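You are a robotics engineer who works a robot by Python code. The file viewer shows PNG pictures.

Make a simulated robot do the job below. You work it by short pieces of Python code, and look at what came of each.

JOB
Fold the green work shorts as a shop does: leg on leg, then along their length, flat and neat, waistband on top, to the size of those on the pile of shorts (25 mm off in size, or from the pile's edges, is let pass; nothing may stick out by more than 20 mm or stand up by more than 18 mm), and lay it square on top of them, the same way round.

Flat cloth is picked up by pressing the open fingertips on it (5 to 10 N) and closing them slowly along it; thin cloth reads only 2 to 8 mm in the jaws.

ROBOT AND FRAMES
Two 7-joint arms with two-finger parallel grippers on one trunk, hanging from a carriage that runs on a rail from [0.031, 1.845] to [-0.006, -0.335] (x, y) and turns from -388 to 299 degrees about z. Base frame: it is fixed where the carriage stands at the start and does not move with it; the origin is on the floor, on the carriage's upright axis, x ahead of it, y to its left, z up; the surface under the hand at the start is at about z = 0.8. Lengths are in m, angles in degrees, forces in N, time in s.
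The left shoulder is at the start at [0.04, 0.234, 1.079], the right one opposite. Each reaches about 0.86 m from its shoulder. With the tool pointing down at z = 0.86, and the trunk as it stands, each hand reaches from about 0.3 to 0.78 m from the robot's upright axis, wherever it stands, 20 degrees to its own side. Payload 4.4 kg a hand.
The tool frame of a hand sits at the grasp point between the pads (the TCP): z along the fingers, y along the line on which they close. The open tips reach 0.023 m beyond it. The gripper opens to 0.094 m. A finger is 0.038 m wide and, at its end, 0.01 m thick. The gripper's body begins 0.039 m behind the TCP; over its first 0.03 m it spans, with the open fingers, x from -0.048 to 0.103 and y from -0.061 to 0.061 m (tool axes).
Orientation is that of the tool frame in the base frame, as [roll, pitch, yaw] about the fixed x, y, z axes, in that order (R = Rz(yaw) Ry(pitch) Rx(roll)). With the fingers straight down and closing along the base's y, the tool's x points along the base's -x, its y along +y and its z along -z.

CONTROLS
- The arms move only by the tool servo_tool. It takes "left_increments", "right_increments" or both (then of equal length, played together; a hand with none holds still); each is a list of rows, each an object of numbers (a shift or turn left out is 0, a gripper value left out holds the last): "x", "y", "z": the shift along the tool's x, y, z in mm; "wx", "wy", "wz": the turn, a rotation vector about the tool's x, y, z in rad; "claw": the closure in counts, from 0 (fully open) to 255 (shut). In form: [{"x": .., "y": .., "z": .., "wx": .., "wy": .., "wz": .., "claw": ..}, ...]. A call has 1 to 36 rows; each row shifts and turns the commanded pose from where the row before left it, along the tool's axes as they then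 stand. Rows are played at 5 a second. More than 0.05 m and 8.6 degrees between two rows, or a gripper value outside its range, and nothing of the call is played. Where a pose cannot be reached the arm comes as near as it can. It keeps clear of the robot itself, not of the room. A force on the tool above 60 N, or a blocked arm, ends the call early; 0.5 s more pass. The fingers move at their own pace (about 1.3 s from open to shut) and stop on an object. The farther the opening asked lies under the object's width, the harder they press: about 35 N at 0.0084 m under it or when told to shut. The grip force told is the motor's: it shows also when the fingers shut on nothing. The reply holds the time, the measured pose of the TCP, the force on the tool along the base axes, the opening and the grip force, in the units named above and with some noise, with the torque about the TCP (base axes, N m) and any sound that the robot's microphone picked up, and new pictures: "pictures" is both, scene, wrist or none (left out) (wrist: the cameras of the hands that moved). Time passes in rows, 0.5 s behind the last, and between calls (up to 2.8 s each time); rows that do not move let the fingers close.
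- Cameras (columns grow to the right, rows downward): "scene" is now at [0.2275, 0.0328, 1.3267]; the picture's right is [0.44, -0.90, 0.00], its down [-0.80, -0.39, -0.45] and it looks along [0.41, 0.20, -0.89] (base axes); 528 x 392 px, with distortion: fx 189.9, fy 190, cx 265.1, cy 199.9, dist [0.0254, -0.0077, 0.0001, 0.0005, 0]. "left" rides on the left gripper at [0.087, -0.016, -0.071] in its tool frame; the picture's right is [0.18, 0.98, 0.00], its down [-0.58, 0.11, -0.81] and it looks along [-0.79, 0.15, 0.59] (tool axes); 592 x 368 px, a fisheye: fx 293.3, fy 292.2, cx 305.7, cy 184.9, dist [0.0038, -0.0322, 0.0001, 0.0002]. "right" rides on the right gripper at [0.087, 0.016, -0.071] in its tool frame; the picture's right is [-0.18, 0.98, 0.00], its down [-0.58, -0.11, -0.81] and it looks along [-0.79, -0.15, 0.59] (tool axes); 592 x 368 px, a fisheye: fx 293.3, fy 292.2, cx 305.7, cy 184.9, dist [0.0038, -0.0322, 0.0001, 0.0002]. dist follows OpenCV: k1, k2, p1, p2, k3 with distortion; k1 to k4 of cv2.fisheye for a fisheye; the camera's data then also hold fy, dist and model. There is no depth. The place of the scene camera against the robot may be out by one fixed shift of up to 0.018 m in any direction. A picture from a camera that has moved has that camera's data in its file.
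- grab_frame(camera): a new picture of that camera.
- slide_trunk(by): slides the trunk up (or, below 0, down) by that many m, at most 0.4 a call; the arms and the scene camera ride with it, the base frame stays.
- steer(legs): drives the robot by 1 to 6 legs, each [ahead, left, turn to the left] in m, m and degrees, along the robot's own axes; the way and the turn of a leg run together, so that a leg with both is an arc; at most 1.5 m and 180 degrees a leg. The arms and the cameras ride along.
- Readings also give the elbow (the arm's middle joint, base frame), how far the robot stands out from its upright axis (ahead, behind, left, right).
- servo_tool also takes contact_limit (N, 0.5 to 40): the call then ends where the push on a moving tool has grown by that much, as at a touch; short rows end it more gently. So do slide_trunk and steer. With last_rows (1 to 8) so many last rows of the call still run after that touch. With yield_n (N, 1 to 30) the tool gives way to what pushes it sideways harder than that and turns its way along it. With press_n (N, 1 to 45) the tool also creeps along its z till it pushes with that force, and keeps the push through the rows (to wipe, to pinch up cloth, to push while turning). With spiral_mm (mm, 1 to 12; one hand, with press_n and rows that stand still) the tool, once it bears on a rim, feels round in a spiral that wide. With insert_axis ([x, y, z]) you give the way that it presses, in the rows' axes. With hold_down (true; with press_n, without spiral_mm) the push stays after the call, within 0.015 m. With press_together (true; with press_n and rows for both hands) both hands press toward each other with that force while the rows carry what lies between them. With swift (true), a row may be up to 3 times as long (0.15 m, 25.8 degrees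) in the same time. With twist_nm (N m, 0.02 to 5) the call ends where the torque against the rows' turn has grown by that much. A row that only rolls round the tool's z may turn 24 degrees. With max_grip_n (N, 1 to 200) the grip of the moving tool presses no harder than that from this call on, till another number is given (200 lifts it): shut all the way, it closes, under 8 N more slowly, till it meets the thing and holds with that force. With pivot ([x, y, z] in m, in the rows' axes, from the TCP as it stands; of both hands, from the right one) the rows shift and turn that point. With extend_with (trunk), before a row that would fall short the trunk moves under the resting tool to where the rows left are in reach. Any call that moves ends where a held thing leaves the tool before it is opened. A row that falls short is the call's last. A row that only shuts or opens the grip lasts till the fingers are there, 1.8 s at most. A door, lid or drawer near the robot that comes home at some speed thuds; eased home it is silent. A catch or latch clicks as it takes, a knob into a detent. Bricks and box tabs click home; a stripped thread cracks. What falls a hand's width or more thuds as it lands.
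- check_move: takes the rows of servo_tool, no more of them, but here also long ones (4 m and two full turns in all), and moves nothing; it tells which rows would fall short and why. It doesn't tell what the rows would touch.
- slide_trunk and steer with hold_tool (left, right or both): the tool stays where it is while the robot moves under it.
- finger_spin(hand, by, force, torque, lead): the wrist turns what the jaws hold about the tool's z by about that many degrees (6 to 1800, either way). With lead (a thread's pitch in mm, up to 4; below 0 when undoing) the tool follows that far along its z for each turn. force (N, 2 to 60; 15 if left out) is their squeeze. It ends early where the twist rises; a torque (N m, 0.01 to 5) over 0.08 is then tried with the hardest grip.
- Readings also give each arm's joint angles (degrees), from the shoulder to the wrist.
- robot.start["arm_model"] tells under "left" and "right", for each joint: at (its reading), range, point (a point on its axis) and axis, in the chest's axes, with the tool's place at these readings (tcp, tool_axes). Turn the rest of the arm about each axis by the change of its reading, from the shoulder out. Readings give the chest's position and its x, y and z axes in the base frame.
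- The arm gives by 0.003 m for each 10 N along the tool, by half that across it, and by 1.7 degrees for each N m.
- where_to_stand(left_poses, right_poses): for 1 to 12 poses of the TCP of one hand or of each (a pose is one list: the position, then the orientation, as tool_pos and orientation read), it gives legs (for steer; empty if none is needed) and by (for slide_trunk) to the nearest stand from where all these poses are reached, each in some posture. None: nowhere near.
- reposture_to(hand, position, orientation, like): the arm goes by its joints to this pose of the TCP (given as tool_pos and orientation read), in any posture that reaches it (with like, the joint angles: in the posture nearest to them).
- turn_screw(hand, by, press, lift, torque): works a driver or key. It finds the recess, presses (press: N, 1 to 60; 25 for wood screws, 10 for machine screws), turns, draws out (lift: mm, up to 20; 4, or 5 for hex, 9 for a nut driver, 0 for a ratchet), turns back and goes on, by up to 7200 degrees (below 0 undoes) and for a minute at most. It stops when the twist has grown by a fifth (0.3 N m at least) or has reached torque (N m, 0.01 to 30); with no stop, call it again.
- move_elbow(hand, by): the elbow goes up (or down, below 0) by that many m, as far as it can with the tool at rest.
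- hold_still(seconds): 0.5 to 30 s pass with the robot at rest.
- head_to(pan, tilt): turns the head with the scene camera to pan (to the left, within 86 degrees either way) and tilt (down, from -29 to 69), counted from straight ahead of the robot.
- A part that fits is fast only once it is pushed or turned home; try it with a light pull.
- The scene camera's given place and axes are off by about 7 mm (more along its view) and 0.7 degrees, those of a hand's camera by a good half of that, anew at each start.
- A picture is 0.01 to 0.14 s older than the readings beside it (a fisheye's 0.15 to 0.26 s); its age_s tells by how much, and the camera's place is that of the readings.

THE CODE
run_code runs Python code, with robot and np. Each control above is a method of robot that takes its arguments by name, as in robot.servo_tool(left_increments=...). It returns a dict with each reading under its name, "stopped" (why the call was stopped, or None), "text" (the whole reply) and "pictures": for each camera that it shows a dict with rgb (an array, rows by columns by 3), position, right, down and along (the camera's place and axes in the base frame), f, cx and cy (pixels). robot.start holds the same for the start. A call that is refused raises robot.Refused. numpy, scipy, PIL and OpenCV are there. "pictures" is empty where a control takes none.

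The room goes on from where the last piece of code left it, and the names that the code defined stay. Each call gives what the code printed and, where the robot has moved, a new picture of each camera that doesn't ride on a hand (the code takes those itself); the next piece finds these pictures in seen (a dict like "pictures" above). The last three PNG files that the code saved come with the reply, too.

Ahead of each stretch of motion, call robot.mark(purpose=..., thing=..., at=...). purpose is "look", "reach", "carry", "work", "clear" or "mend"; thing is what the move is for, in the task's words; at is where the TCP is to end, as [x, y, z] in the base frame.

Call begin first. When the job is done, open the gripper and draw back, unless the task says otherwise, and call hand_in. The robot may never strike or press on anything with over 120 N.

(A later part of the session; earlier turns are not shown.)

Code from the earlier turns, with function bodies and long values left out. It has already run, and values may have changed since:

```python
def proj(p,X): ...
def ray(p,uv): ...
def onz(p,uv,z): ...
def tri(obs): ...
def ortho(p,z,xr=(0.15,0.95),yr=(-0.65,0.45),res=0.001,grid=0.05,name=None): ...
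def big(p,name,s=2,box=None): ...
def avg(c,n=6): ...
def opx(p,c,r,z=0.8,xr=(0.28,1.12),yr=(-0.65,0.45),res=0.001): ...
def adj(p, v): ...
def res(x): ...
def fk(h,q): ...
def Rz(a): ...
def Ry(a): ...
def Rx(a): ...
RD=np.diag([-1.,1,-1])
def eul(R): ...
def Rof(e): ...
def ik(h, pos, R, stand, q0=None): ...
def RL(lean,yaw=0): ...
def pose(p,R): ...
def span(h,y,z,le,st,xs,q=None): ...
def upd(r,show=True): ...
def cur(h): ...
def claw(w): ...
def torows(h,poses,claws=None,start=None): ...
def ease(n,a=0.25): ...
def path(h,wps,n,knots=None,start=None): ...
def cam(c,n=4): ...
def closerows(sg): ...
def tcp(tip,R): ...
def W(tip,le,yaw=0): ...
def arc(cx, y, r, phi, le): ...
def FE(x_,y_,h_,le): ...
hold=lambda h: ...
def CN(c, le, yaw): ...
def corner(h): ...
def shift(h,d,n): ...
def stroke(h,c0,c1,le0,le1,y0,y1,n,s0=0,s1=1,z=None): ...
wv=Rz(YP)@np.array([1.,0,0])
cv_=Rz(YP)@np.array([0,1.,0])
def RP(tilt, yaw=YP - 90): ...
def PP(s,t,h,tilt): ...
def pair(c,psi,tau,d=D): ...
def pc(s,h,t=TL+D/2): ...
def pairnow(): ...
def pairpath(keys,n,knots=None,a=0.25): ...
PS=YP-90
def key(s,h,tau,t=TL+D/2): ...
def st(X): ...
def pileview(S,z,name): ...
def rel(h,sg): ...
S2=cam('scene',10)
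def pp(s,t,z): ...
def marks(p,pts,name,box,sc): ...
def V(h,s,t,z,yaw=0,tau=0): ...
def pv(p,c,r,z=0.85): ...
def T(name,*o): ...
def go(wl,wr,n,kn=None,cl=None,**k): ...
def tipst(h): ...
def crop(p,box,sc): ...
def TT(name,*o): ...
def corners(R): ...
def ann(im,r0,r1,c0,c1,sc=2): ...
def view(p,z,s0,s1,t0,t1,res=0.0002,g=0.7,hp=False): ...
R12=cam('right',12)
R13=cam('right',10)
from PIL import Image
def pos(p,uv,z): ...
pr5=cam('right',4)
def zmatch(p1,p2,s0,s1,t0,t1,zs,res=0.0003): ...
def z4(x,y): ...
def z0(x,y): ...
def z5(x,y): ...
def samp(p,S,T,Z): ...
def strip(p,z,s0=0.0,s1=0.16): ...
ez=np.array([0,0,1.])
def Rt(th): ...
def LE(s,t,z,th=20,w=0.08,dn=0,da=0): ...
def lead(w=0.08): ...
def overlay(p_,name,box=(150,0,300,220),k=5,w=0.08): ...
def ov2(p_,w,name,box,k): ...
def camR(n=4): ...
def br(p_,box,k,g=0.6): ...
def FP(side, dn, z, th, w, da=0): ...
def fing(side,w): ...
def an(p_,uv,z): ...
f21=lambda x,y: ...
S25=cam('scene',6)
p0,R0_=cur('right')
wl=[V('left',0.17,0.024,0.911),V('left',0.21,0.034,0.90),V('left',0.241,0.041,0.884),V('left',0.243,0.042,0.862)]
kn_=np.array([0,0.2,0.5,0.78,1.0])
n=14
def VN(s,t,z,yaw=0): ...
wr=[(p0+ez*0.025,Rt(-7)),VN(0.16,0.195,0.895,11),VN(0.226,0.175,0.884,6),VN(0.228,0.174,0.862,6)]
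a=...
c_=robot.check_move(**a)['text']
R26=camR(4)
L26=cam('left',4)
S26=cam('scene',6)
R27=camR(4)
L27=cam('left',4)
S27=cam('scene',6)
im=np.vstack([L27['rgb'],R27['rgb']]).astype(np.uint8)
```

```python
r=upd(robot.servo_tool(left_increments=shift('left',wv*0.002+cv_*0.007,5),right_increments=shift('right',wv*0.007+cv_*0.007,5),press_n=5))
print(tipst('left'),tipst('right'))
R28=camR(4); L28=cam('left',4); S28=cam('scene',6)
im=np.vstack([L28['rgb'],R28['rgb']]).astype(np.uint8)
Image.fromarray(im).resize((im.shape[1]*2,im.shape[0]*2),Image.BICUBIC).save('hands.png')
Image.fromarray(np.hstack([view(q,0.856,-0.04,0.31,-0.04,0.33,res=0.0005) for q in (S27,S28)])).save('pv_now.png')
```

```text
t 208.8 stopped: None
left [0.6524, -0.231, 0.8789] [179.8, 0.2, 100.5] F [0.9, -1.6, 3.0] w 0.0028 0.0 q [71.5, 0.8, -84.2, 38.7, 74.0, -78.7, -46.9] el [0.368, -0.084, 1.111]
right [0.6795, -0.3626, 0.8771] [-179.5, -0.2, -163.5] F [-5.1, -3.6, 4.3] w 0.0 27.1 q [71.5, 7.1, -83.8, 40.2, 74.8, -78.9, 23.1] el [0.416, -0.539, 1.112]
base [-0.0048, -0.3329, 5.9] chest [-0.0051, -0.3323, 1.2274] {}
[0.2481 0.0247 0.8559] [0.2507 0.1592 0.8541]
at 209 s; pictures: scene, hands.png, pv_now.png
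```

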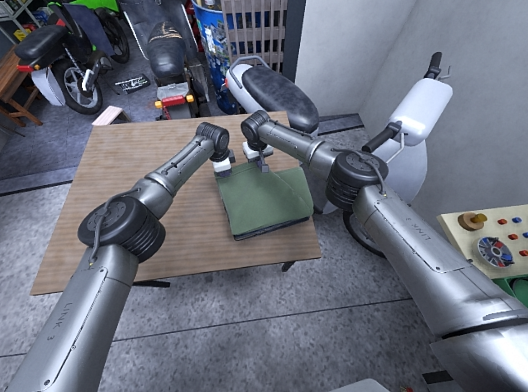

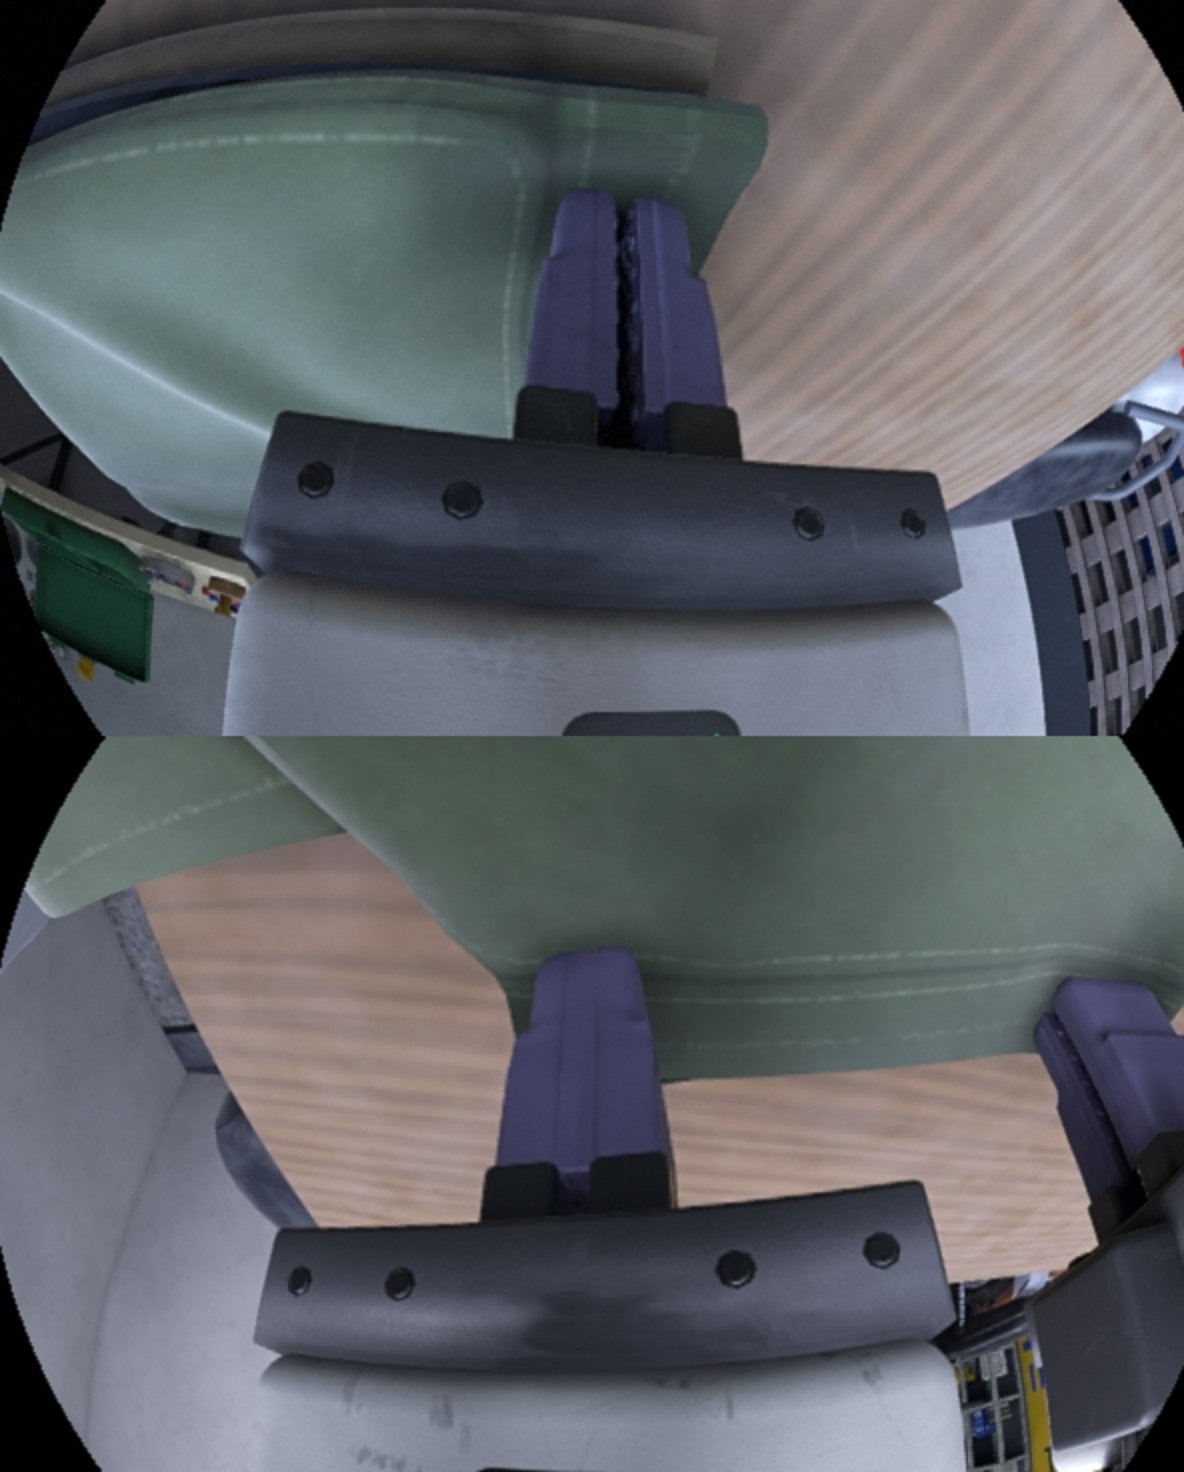

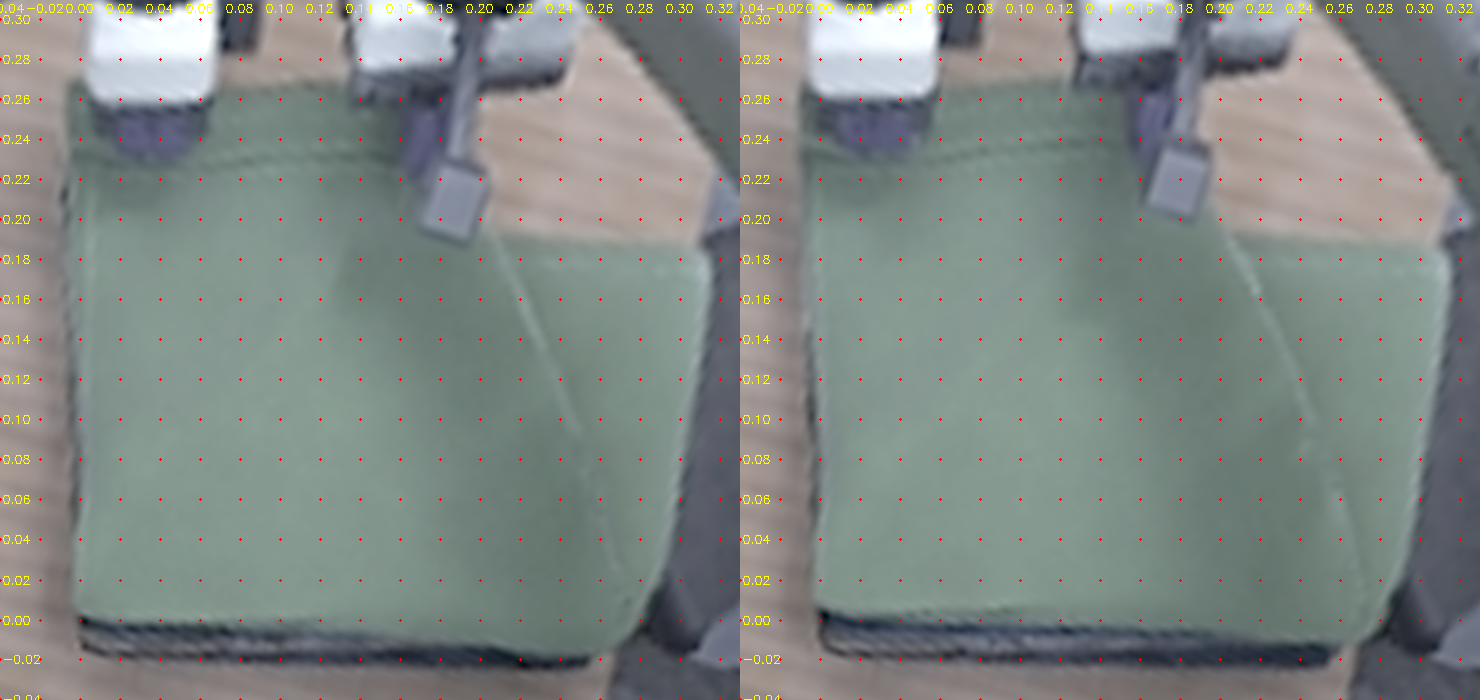

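```python
robot.mark(purpose='reach',thing='the green work shorts',at=[float(x) for x in VN(0.012,0.24,0.86)[0]])
wl=[V('left',0.248,0.0247,0.872),V('left',0.245,0.012,0.892),V('left',0.24,0.004,0.90)]
wr=[VN(0.2507,0.159,0.872,6),VN(0.215,0.18,0.905,4),VN(0.14,0.21,0.92,0)]
r=go(wl,wr,9,kn=np.array([0,0.2,0.55,1.0]))
print(tipst('left'),tipst('right'))
R29=camR(4); L29=cam('left',4); S29=cam('scene',6)
im=np.vstack([L29['rgb'],R29['rgb']]).astype(np.uint8)
Image.fromarray(im).resize((im.shape[1]*2,im.shape[0]*2),Image.BICUBIC).save('hands.png')
Image.fromarray(np.hstack([view(q,0.856,-0.04,0.31,-0.04,0.33,res=0.0005) for q in (S28,S29)])).save('pv_now.png')
```

```text
t 211.1 stopped: None
left [0.641, -0.2106, 0.9214] [-179.8, -0.1, 100.6] F [-0.8, 1.3, 1.5] w 0.0028 0.2 q [73.7, 7.7, -82.8, 51.4, 74.4, -84.0, -41.8] el [0.368, -0.038, 1.127]
right [0.5785, -0.4316, 0.9418] [179.9, 0.4, -169.5] F [-1.4, 0.5, -0.9] w 0.0 27.2 q [71.4, 32.2, -81.8, 87.7, 74.2, -87.2, 50.2] el [0.392, -0.7, 1.126]
base [-0.0048, -0.3329, 5.9] chest [-0.0053, -0.3319, 1.2288] {}
[0.2405 0.0024 0.8984] [0.139  0.2084 0.9188]
at 211 s; pictures: scene, hands.png, pv_now.png
```

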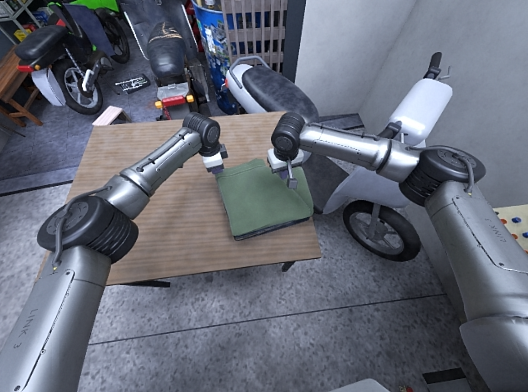

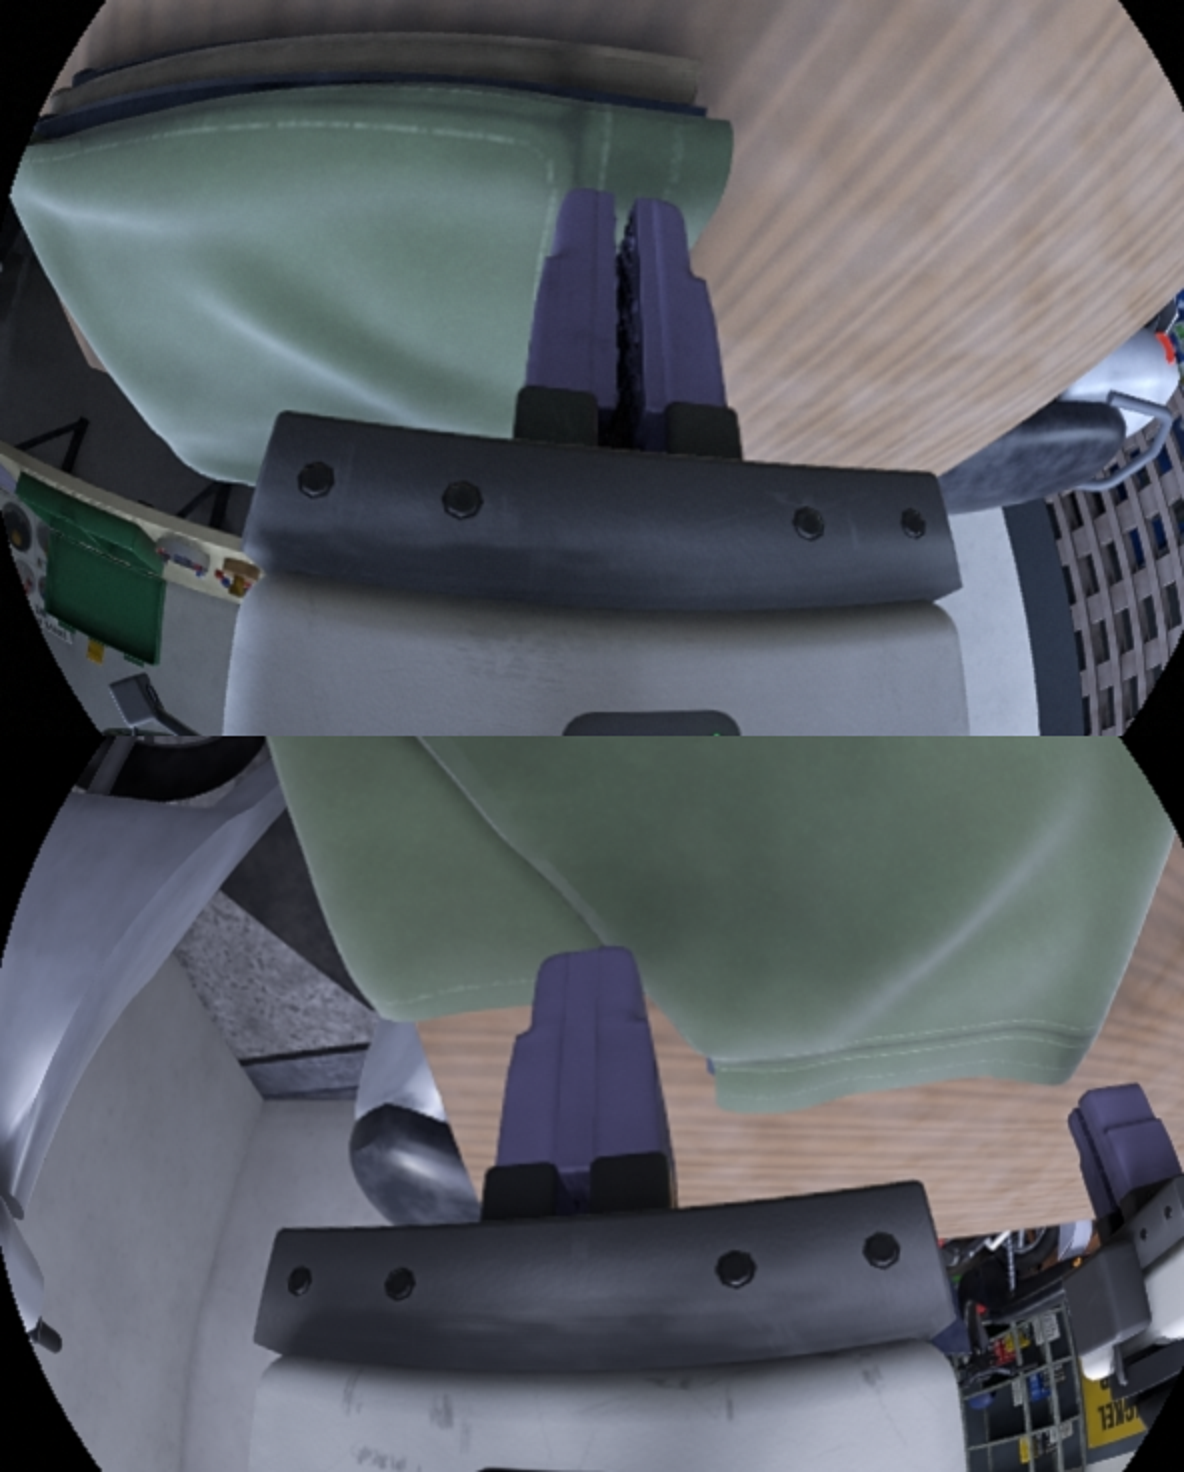

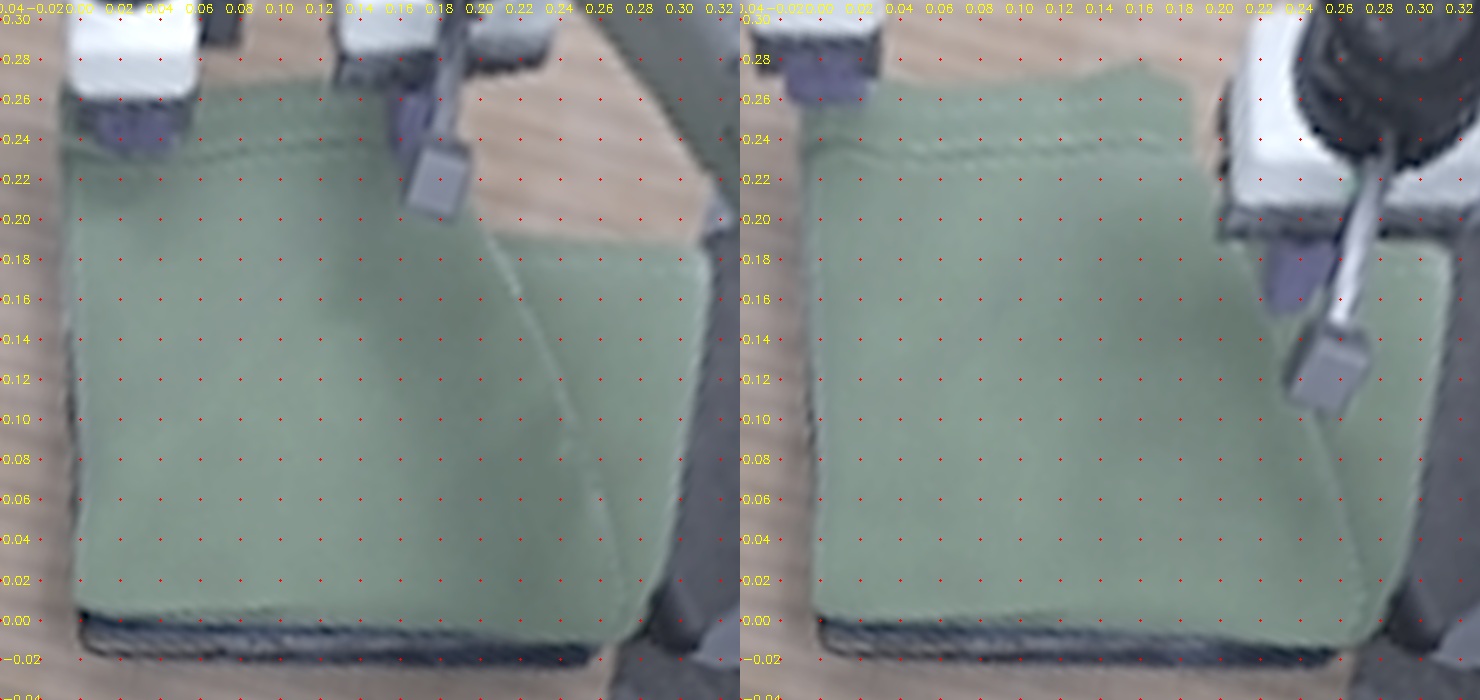

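```python
ims=[]
for z in (0.858,0.868):
    ims.append(np.vstack([view(q,z,0.205,0.295,-0.025,0.205,res=0.0003,hp=True) for q in (L29,R29,S29)]))
Image.fromarray(np.hstack(ims)).save('cmp.png')
print(st(np.array(L29['position'])),st(np.array(R29['position'])),st(np.array(S29['position'])))
```

```text
[[ 0.224  -0.0844  0.9929]] [[0.0513 0.1896 1.0126]] [[-0.1878  0.0435  1.4592]]
at 211 s; pictures: cmp.png
```

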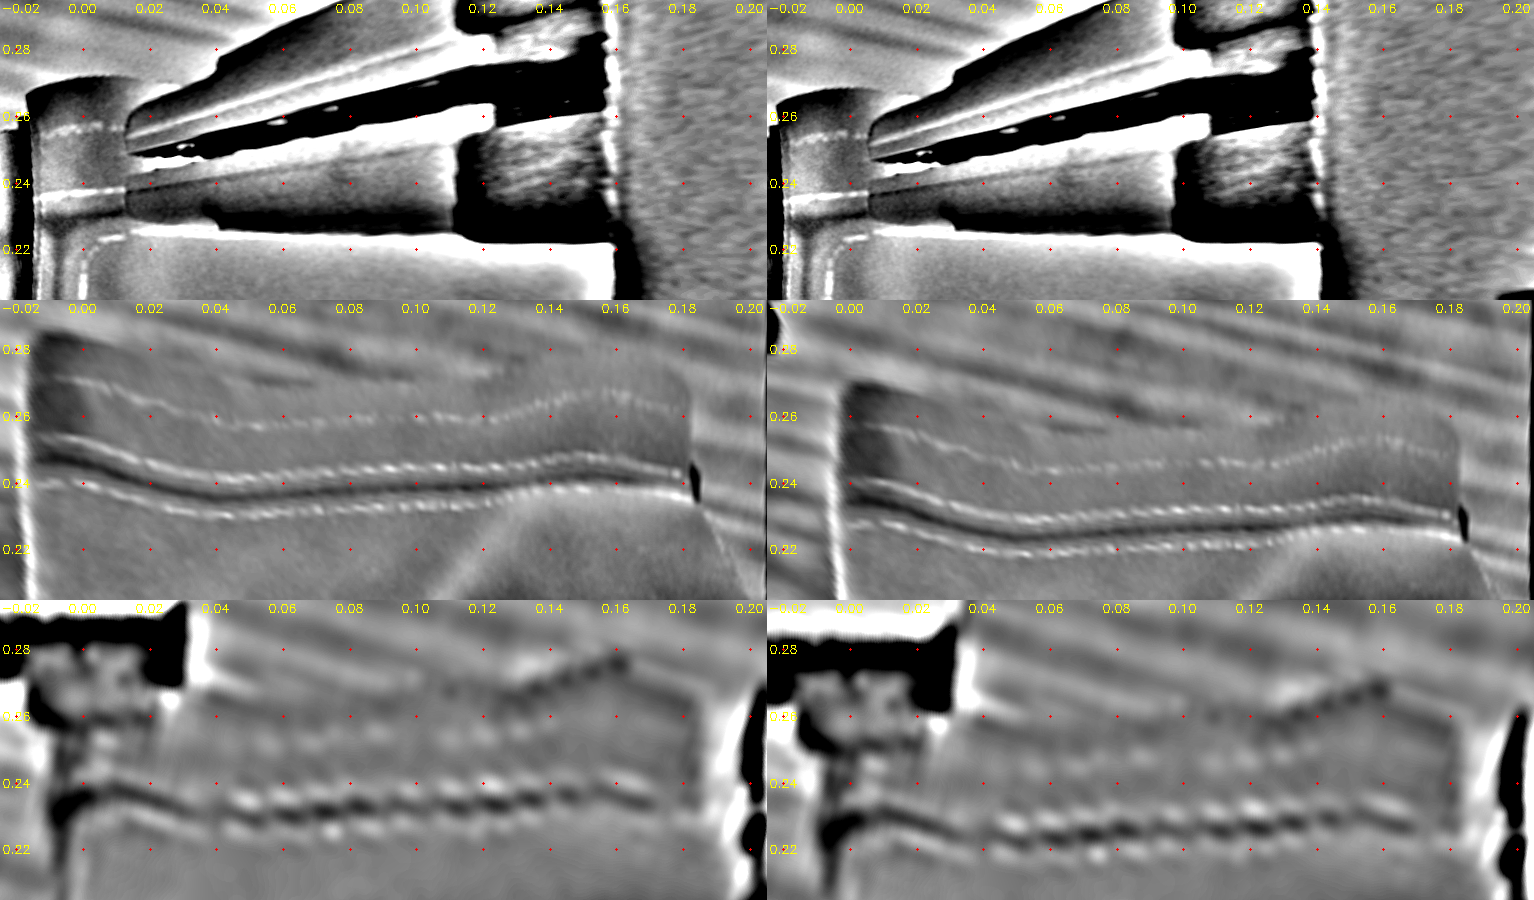

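```python
def fixR(q):
    q=dict(q);y=0.98*np.array(q['right'])-0.11*np.array(q['down'])-0.15*np.array(q['along']);q['position']=np.array(q['position'])+0.0034*y;return q
pr5c=fixR(pr5)
TT('green hem corner',(pr5c,(131/2,134/2)),(R29,(388/2,(1020-736)/2)),(R26,(122/2,(945-736)/2)))
Image.fromarray(np.vstack([br(R13,(20,30,220,130),6),br(R12,(20,20,220,120),6)])).save('r.png')
for k in ('S1','S2','S5','S6','S9'):
    q=globals()[k];print(k,type(q), np.round(st(np.array(q['position'])),3) if 'position' in q else q.keys())
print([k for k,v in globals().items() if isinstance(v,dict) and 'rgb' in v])
```

```text
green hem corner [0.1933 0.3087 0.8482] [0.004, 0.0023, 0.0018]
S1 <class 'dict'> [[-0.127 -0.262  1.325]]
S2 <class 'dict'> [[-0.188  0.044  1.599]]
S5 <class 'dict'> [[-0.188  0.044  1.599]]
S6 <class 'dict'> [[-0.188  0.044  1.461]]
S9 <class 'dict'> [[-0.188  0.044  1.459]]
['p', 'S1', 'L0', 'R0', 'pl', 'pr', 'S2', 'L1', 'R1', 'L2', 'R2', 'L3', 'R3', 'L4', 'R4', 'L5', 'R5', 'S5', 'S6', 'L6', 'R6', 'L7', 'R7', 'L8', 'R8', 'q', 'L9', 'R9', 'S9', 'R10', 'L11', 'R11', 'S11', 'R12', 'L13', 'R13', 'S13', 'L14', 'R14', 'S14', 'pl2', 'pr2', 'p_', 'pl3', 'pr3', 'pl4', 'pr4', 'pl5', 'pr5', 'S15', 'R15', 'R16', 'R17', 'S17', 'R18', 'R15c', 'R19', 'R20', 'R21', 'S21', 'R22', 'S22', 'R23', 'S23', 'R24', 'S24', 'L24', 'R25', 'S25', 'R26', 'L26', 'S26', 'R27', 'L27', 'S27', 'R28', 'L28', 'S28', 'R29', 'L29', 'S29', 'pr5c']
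at 211 s; pictures: r.png
```

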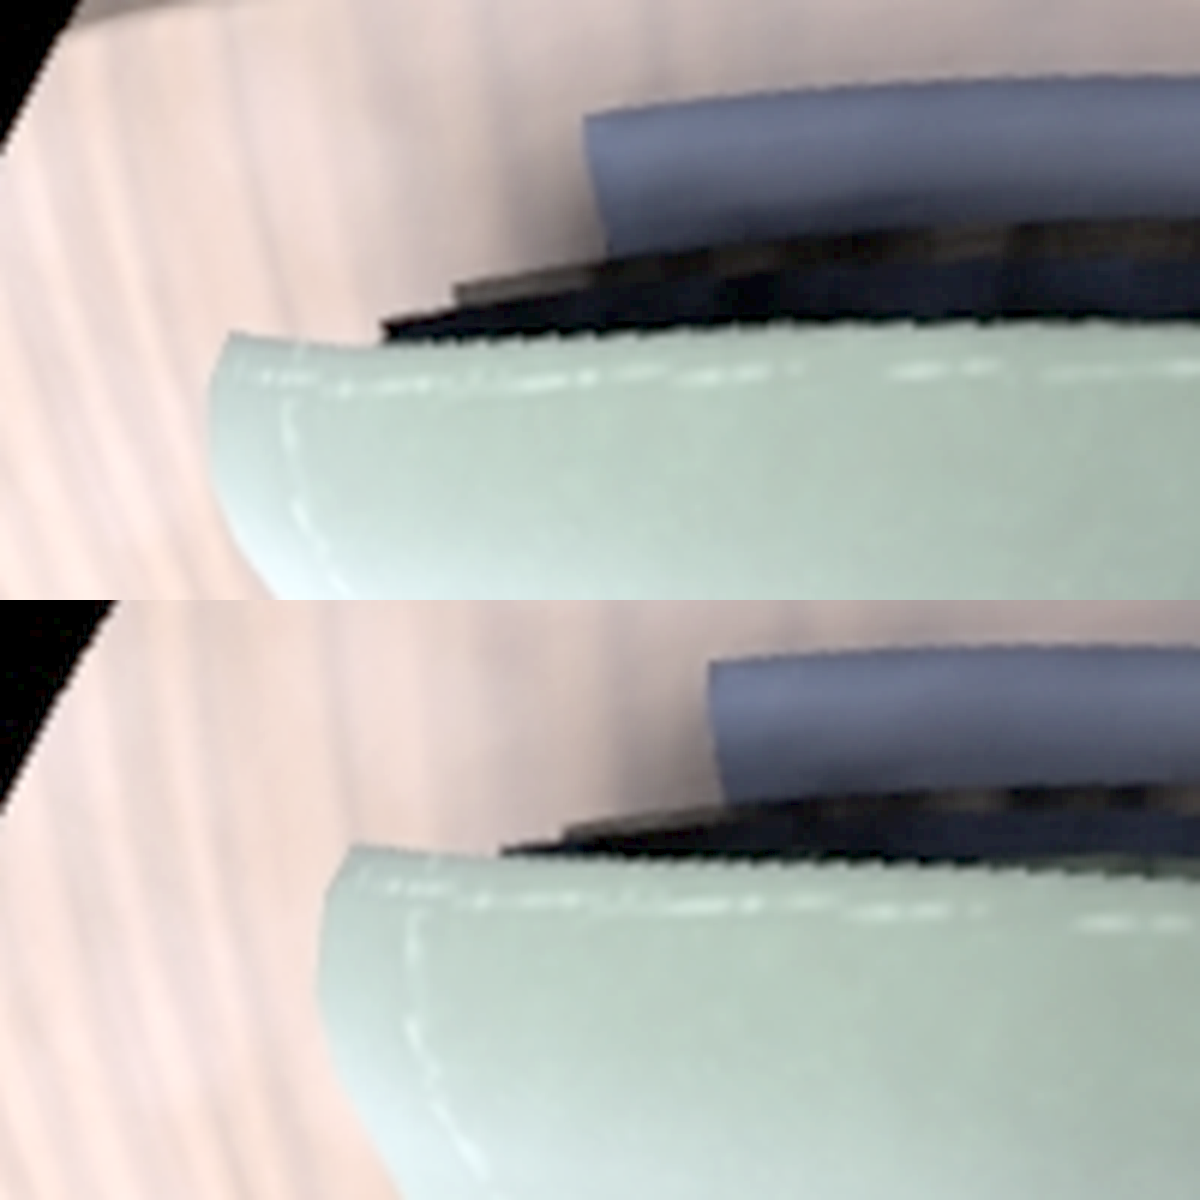

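```python
R13c=fixR(R13)
f13=lambda x,y:(20+x/6-.5,30+y/6-.5)
for nm,u,zs in (('green',(230,331),(0.84,0.848)),('top blue',(382,322),(0.833,0.839)),('brown',(455,287),(0.817,0.822)),('low blue',(585,117),(0.801,0.806))):
    print(nm,[pos(R13c,f13(*u),z) for z in zs])
Image.fromarray(np.hstack([view(S2,0.84,-0.04,0.31,-0.04,0.34,res=0.0005),view(S29,0.85,-0.04,0.31,-0.04,0.34,res=0.0005)])).save('pv_now.png')
```

```text
green [array([[0.1969, 0.3046, 0.84  ]]), array([[0.187 , 0.3088, 0.848 ]])]
top blue [array([[0.1835, 0.2971, 0.833 ]]), array([[0.1772, 0.3005, 0.839 ]])]
brown [array([[0.1877, 0.2903, 0.817 ]]), array([[0.183, 0.293, 0.822]])]
low blue [array([[0.1758, 0.2989, 0.801 ]]), array([[0.172 , 0.3011, 0.806 ]])]
at 211 s; pictures: pv_now.png
```

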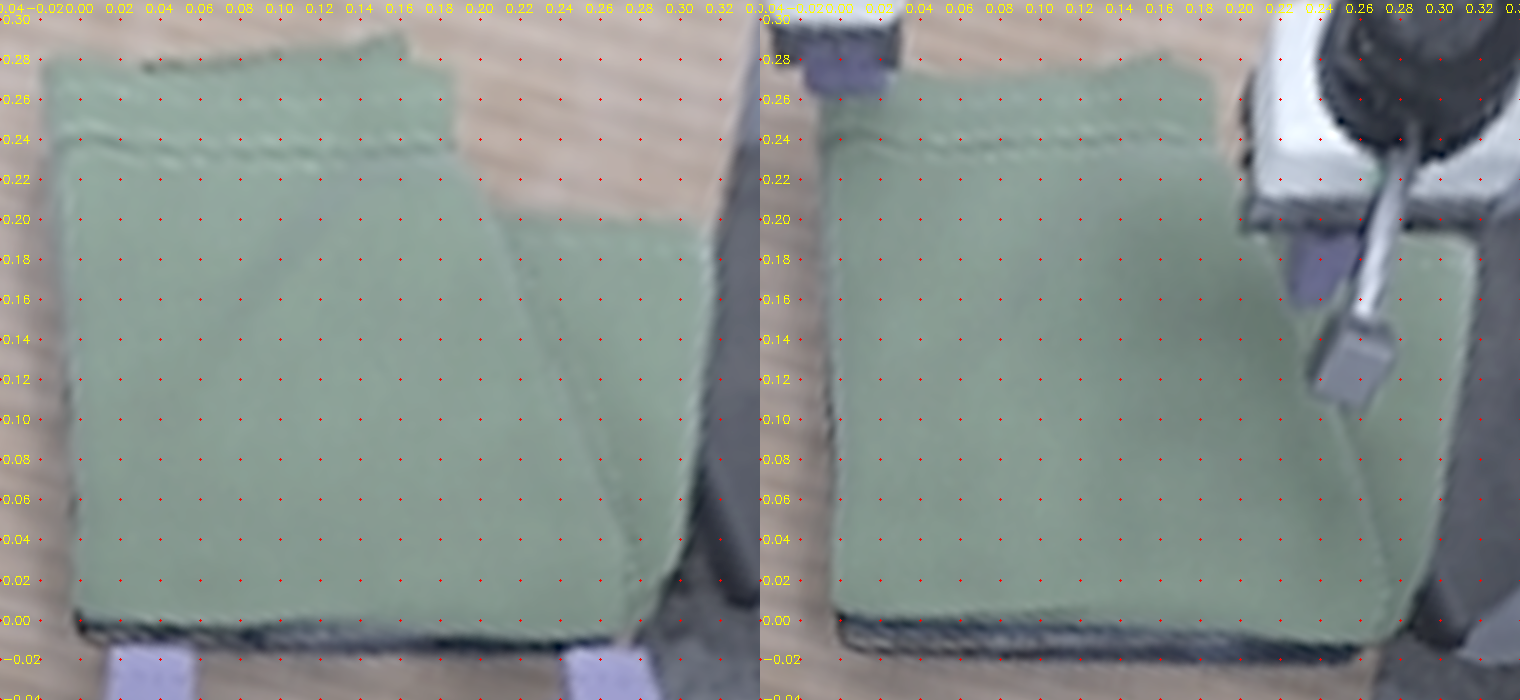

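```python
wl=[V('left',0.243,0.006,0.892),V('left',0.245,0.008,0.882)]
wr=[VN(0.06,0.228,0.908,0),VN(0.018,0.235,0.89,0)]
r=go(wl,wr,7,kn=np.array([0,0.6,1.0]))
print(tipst('left'),tipst('right'))
R30=camR(5); L30=cam('left',4); S30=cam('scene',6)
im=np.vstack([L30['rgb'],R30['rgb']]).astype(np.uint8)
Image.fromarray(im).resize((im.shape[1]*2,im.shape[0]*2),Image.BICUBIC).save('hands.png')
Image.fromarray(np.hstack([view(q,0.856,-0.04,0.31,-0.04,0.33,res=0.0005) for q in (S30,R30)])).save('pv_now.png')
```

```text
t 212.8 stopped: None
left [0.6456, -0.215, 0.905] [179.8, 0.1, 100.6] F [0.1, 0.4, 2.1] w 0.0028 0.1 q [72.6, 5.8, -82.9, 47.6, 73.5, -82.0, -43.4] el [0.367, -0.051, 1.12]
right [0.4646, -0.48, 0.9127] [179.8, 0.0, -169.5] F [-1.5, -3.9, 0.4] w 0.0 27.4 q [65.0, 46.0, -84.2, 112.7, 69.4, -85.2, 62.1] el [0.34, -0.781, 1.112]
base [-0.0048, -0.3329, 5.9] chest [-0.0054, -0.3319, 1.2285] {}
[0.2444 0.0077 0.882 ] [0.018  0.2351 0.8897]
at 213 s; pictures: scene, hands.png, pv_now.png
```

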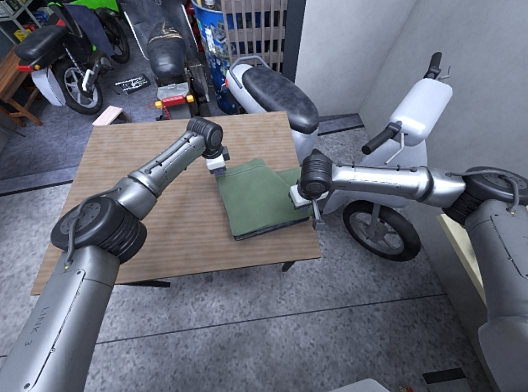

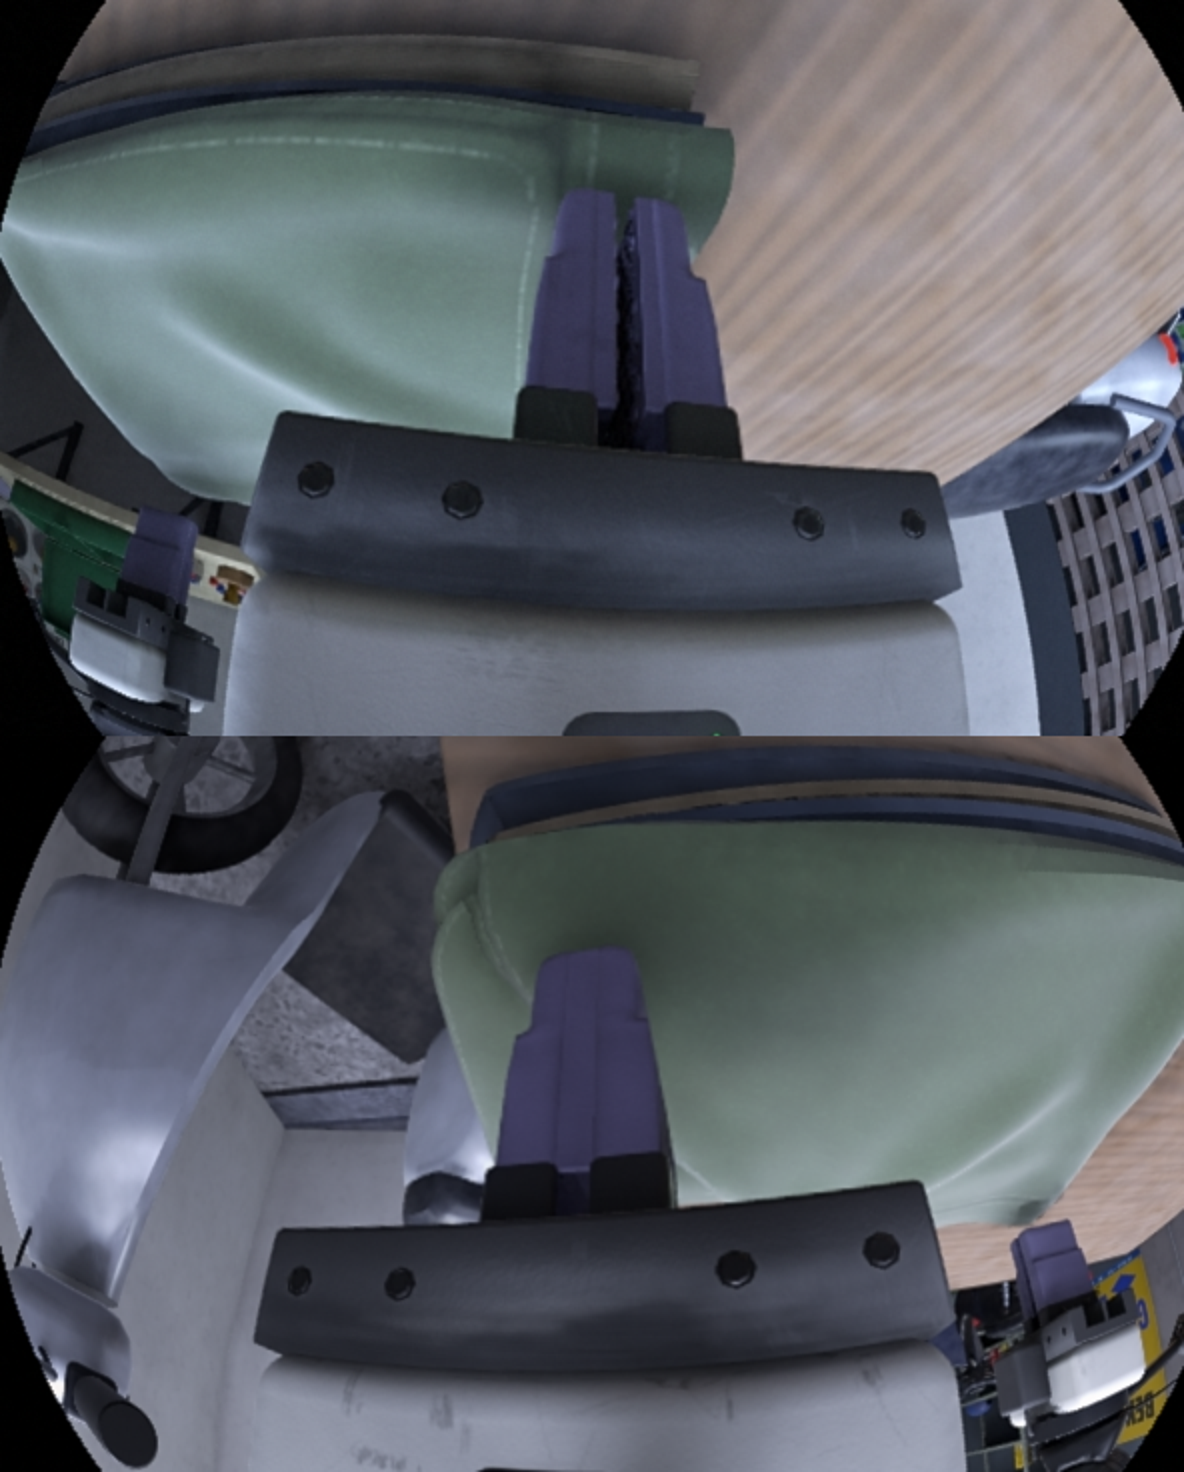

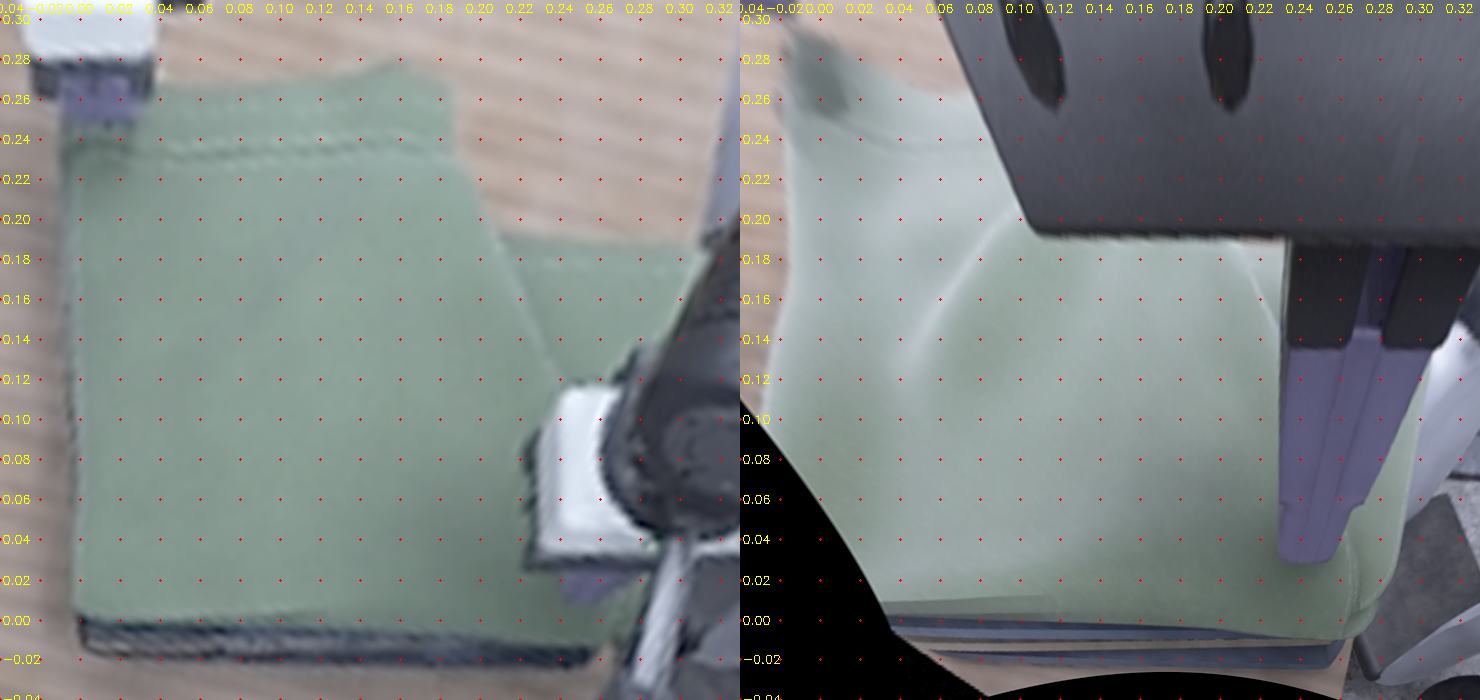

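```python
robot.mark(purpose='work',thing='the green work shorts',at=[float(x) for x in V('left',0.245,0.008,0.856)[0]])
r=go([V('left',0.245,0.007,0.872)],[VN(0.018,0.235,0.873)],4)
print(tipst('left'),tipst('right'))
R31=camR(8); L31=cam('left',4)
ims=[]
for z in (0.858,0.866):
    ims.append(np.hstack([view(q,z,-0.02,0.07,0.235,0.30,res=0.00015,hp=True) for q in (R30,R31)]))
Image.fromarray(np.hstack(ims)).save('cmp.png')
Image.fromarray(br(R31,(190,20,400,180),5,0.9)).save('r.png')
```

```text
t 214.0 stopped: None
left [0.6461, -0.2146, 0.8951] [179.8, 0.1, 100.6] F [-0.3, 1.7, 1.6] w 0.0028 0.1 q [71.9, 5.2, -82.9, 46.2, 73.2, -81.1, -44.2] el [0.366, -0.054, 1.115]
right [0.4651, -0.4796, 0.8963] [-179.7, -0.2, -169.5] F [-0.3, 1.3, 0.6] w 0.0 27.3 q [63.7, 45.2, -85.0, 111.2, 67.9, -84.3, 61.8] el [0.3399, -0.777, 1.104]
base [-0.0048, -0.3329, 5.9] chest [-0.0054, -0.3319, 1.2285] {}
[0.2449 0.0074 0.8721] [0.0185 0.235  0.8733]
at 214 s; pictures: scene, cmp.png, r.png
```

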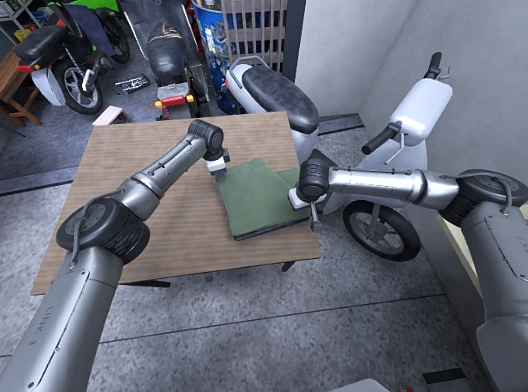

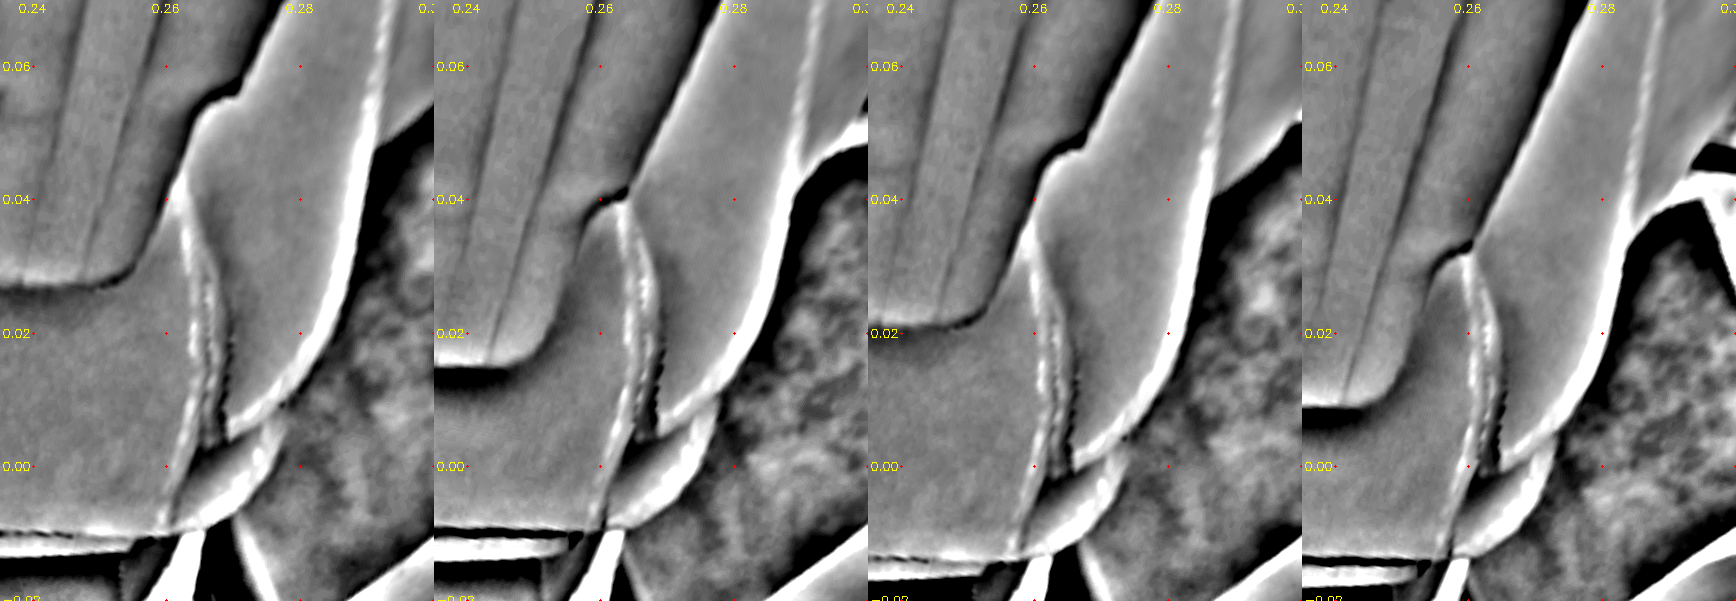

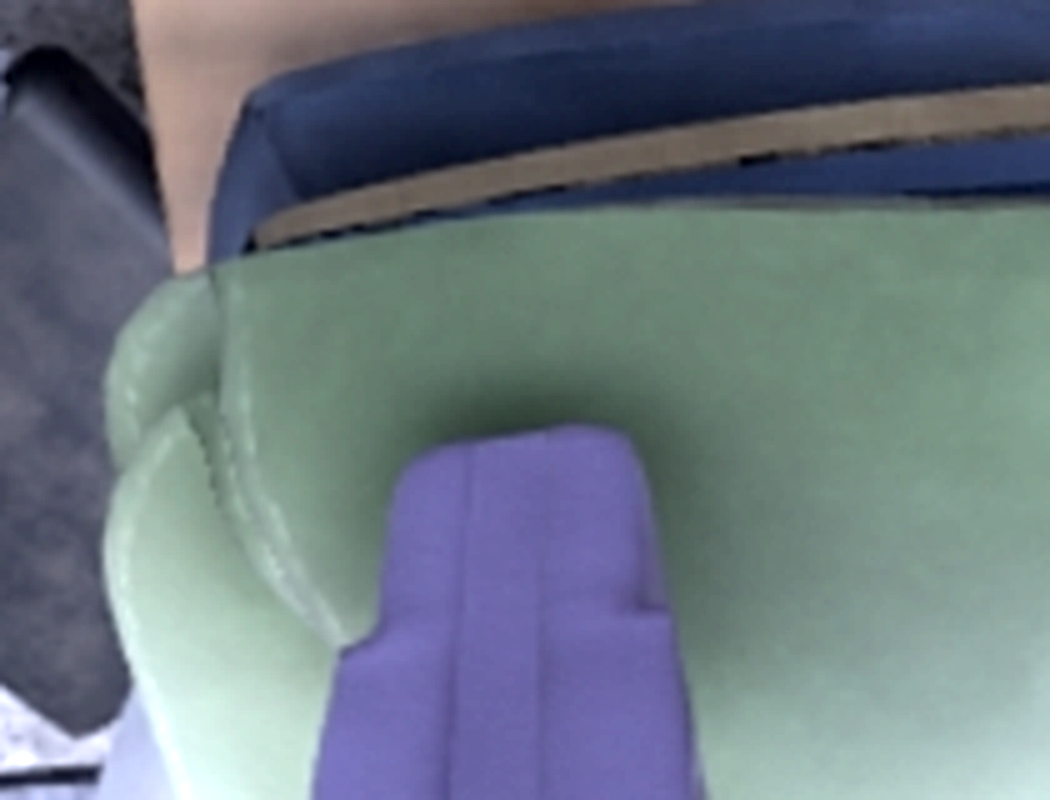

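```python
r=upd(robot.servo_tool(left_increments=shift('left',-ez*0.013,4),right_increments=shift('right',-ez*0.013-wv*0.003,4)))
r=upd(robot.servo_tool(left_increments=[{}]*9,right_increments=[{}]*9,press_n=8))
print(tipst('left'),tipst('right'))
R32=camR(4); L32=cam('left',4); S32=cam('scene',6)
im=np.vstack([L32['rgb'],R32['rgb']]).astype(np.uint8)
Image.fromarray(im).resize((im.shape[1]*2,im.shape[0]*2),Image.BICUBIC).save('hands.png')
Image.fromarray(np.hstack([view(q,0.856,-0.04,0.31,-0.04,0.33,res=0.0005) for q in (S32,R32)])).save('pv_now.png')
```

```text
t 215.3 stopped: None
left [0.6468, -0.2142, 0.8817] [-179.8, -0.1, 100.6] F [0.5, 2.5, 0.8] w 0.0029 0.0 q [70.9, 4.0, -83.0, 43.1, 72.9, -80.2, -45.8] el [0.365, -0.063, 1.109]
right [0.4624, -0.4802, 0.8831] [-179.7, -0.2, -169.5] F [-0.3, 1.0, 2.7] w 0.0 28.2 q [62.4, 45.1, -85.5, 110.7, 66.5, -83.2, 61.7] el [0.337, -0.777, 1.098]
base [-0.0048, -0.3329, 5.9] chest [-0.0053, -0.3318, 1.2285] {}
t 217.2 stopped: None
left [0.6469, -0.2141, 0.8778] [-179.7, -0.1, 100.6] F [-1.1, 2.0, 8.1] w 0.0029 0.0 q [70.6, 3.8, -82.9, 42.6, 72.7, -80.0, -46.2] el [0.365, -0.064, 1.107]
right [0.4632, -0.4801, 0.8794] [-179.7, 0.0, -169.5] F [-2.1, -0.6, 6.2] w 0.0 27.5 q [62.1, 45.0, -85.6, 110.4, 66.0, -82.8, 61.7] el [0.337, -0.776, 1.096]
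base [-0.0048, -0.3329, 5.9] chest [-0.0048, -0.3318, 1.2284] {}
[0.2456 0.007  0.8548] [0.0166 0.2352 0.8564]
at 217 s; pictures: scene, hands.png, pv_now.png
```

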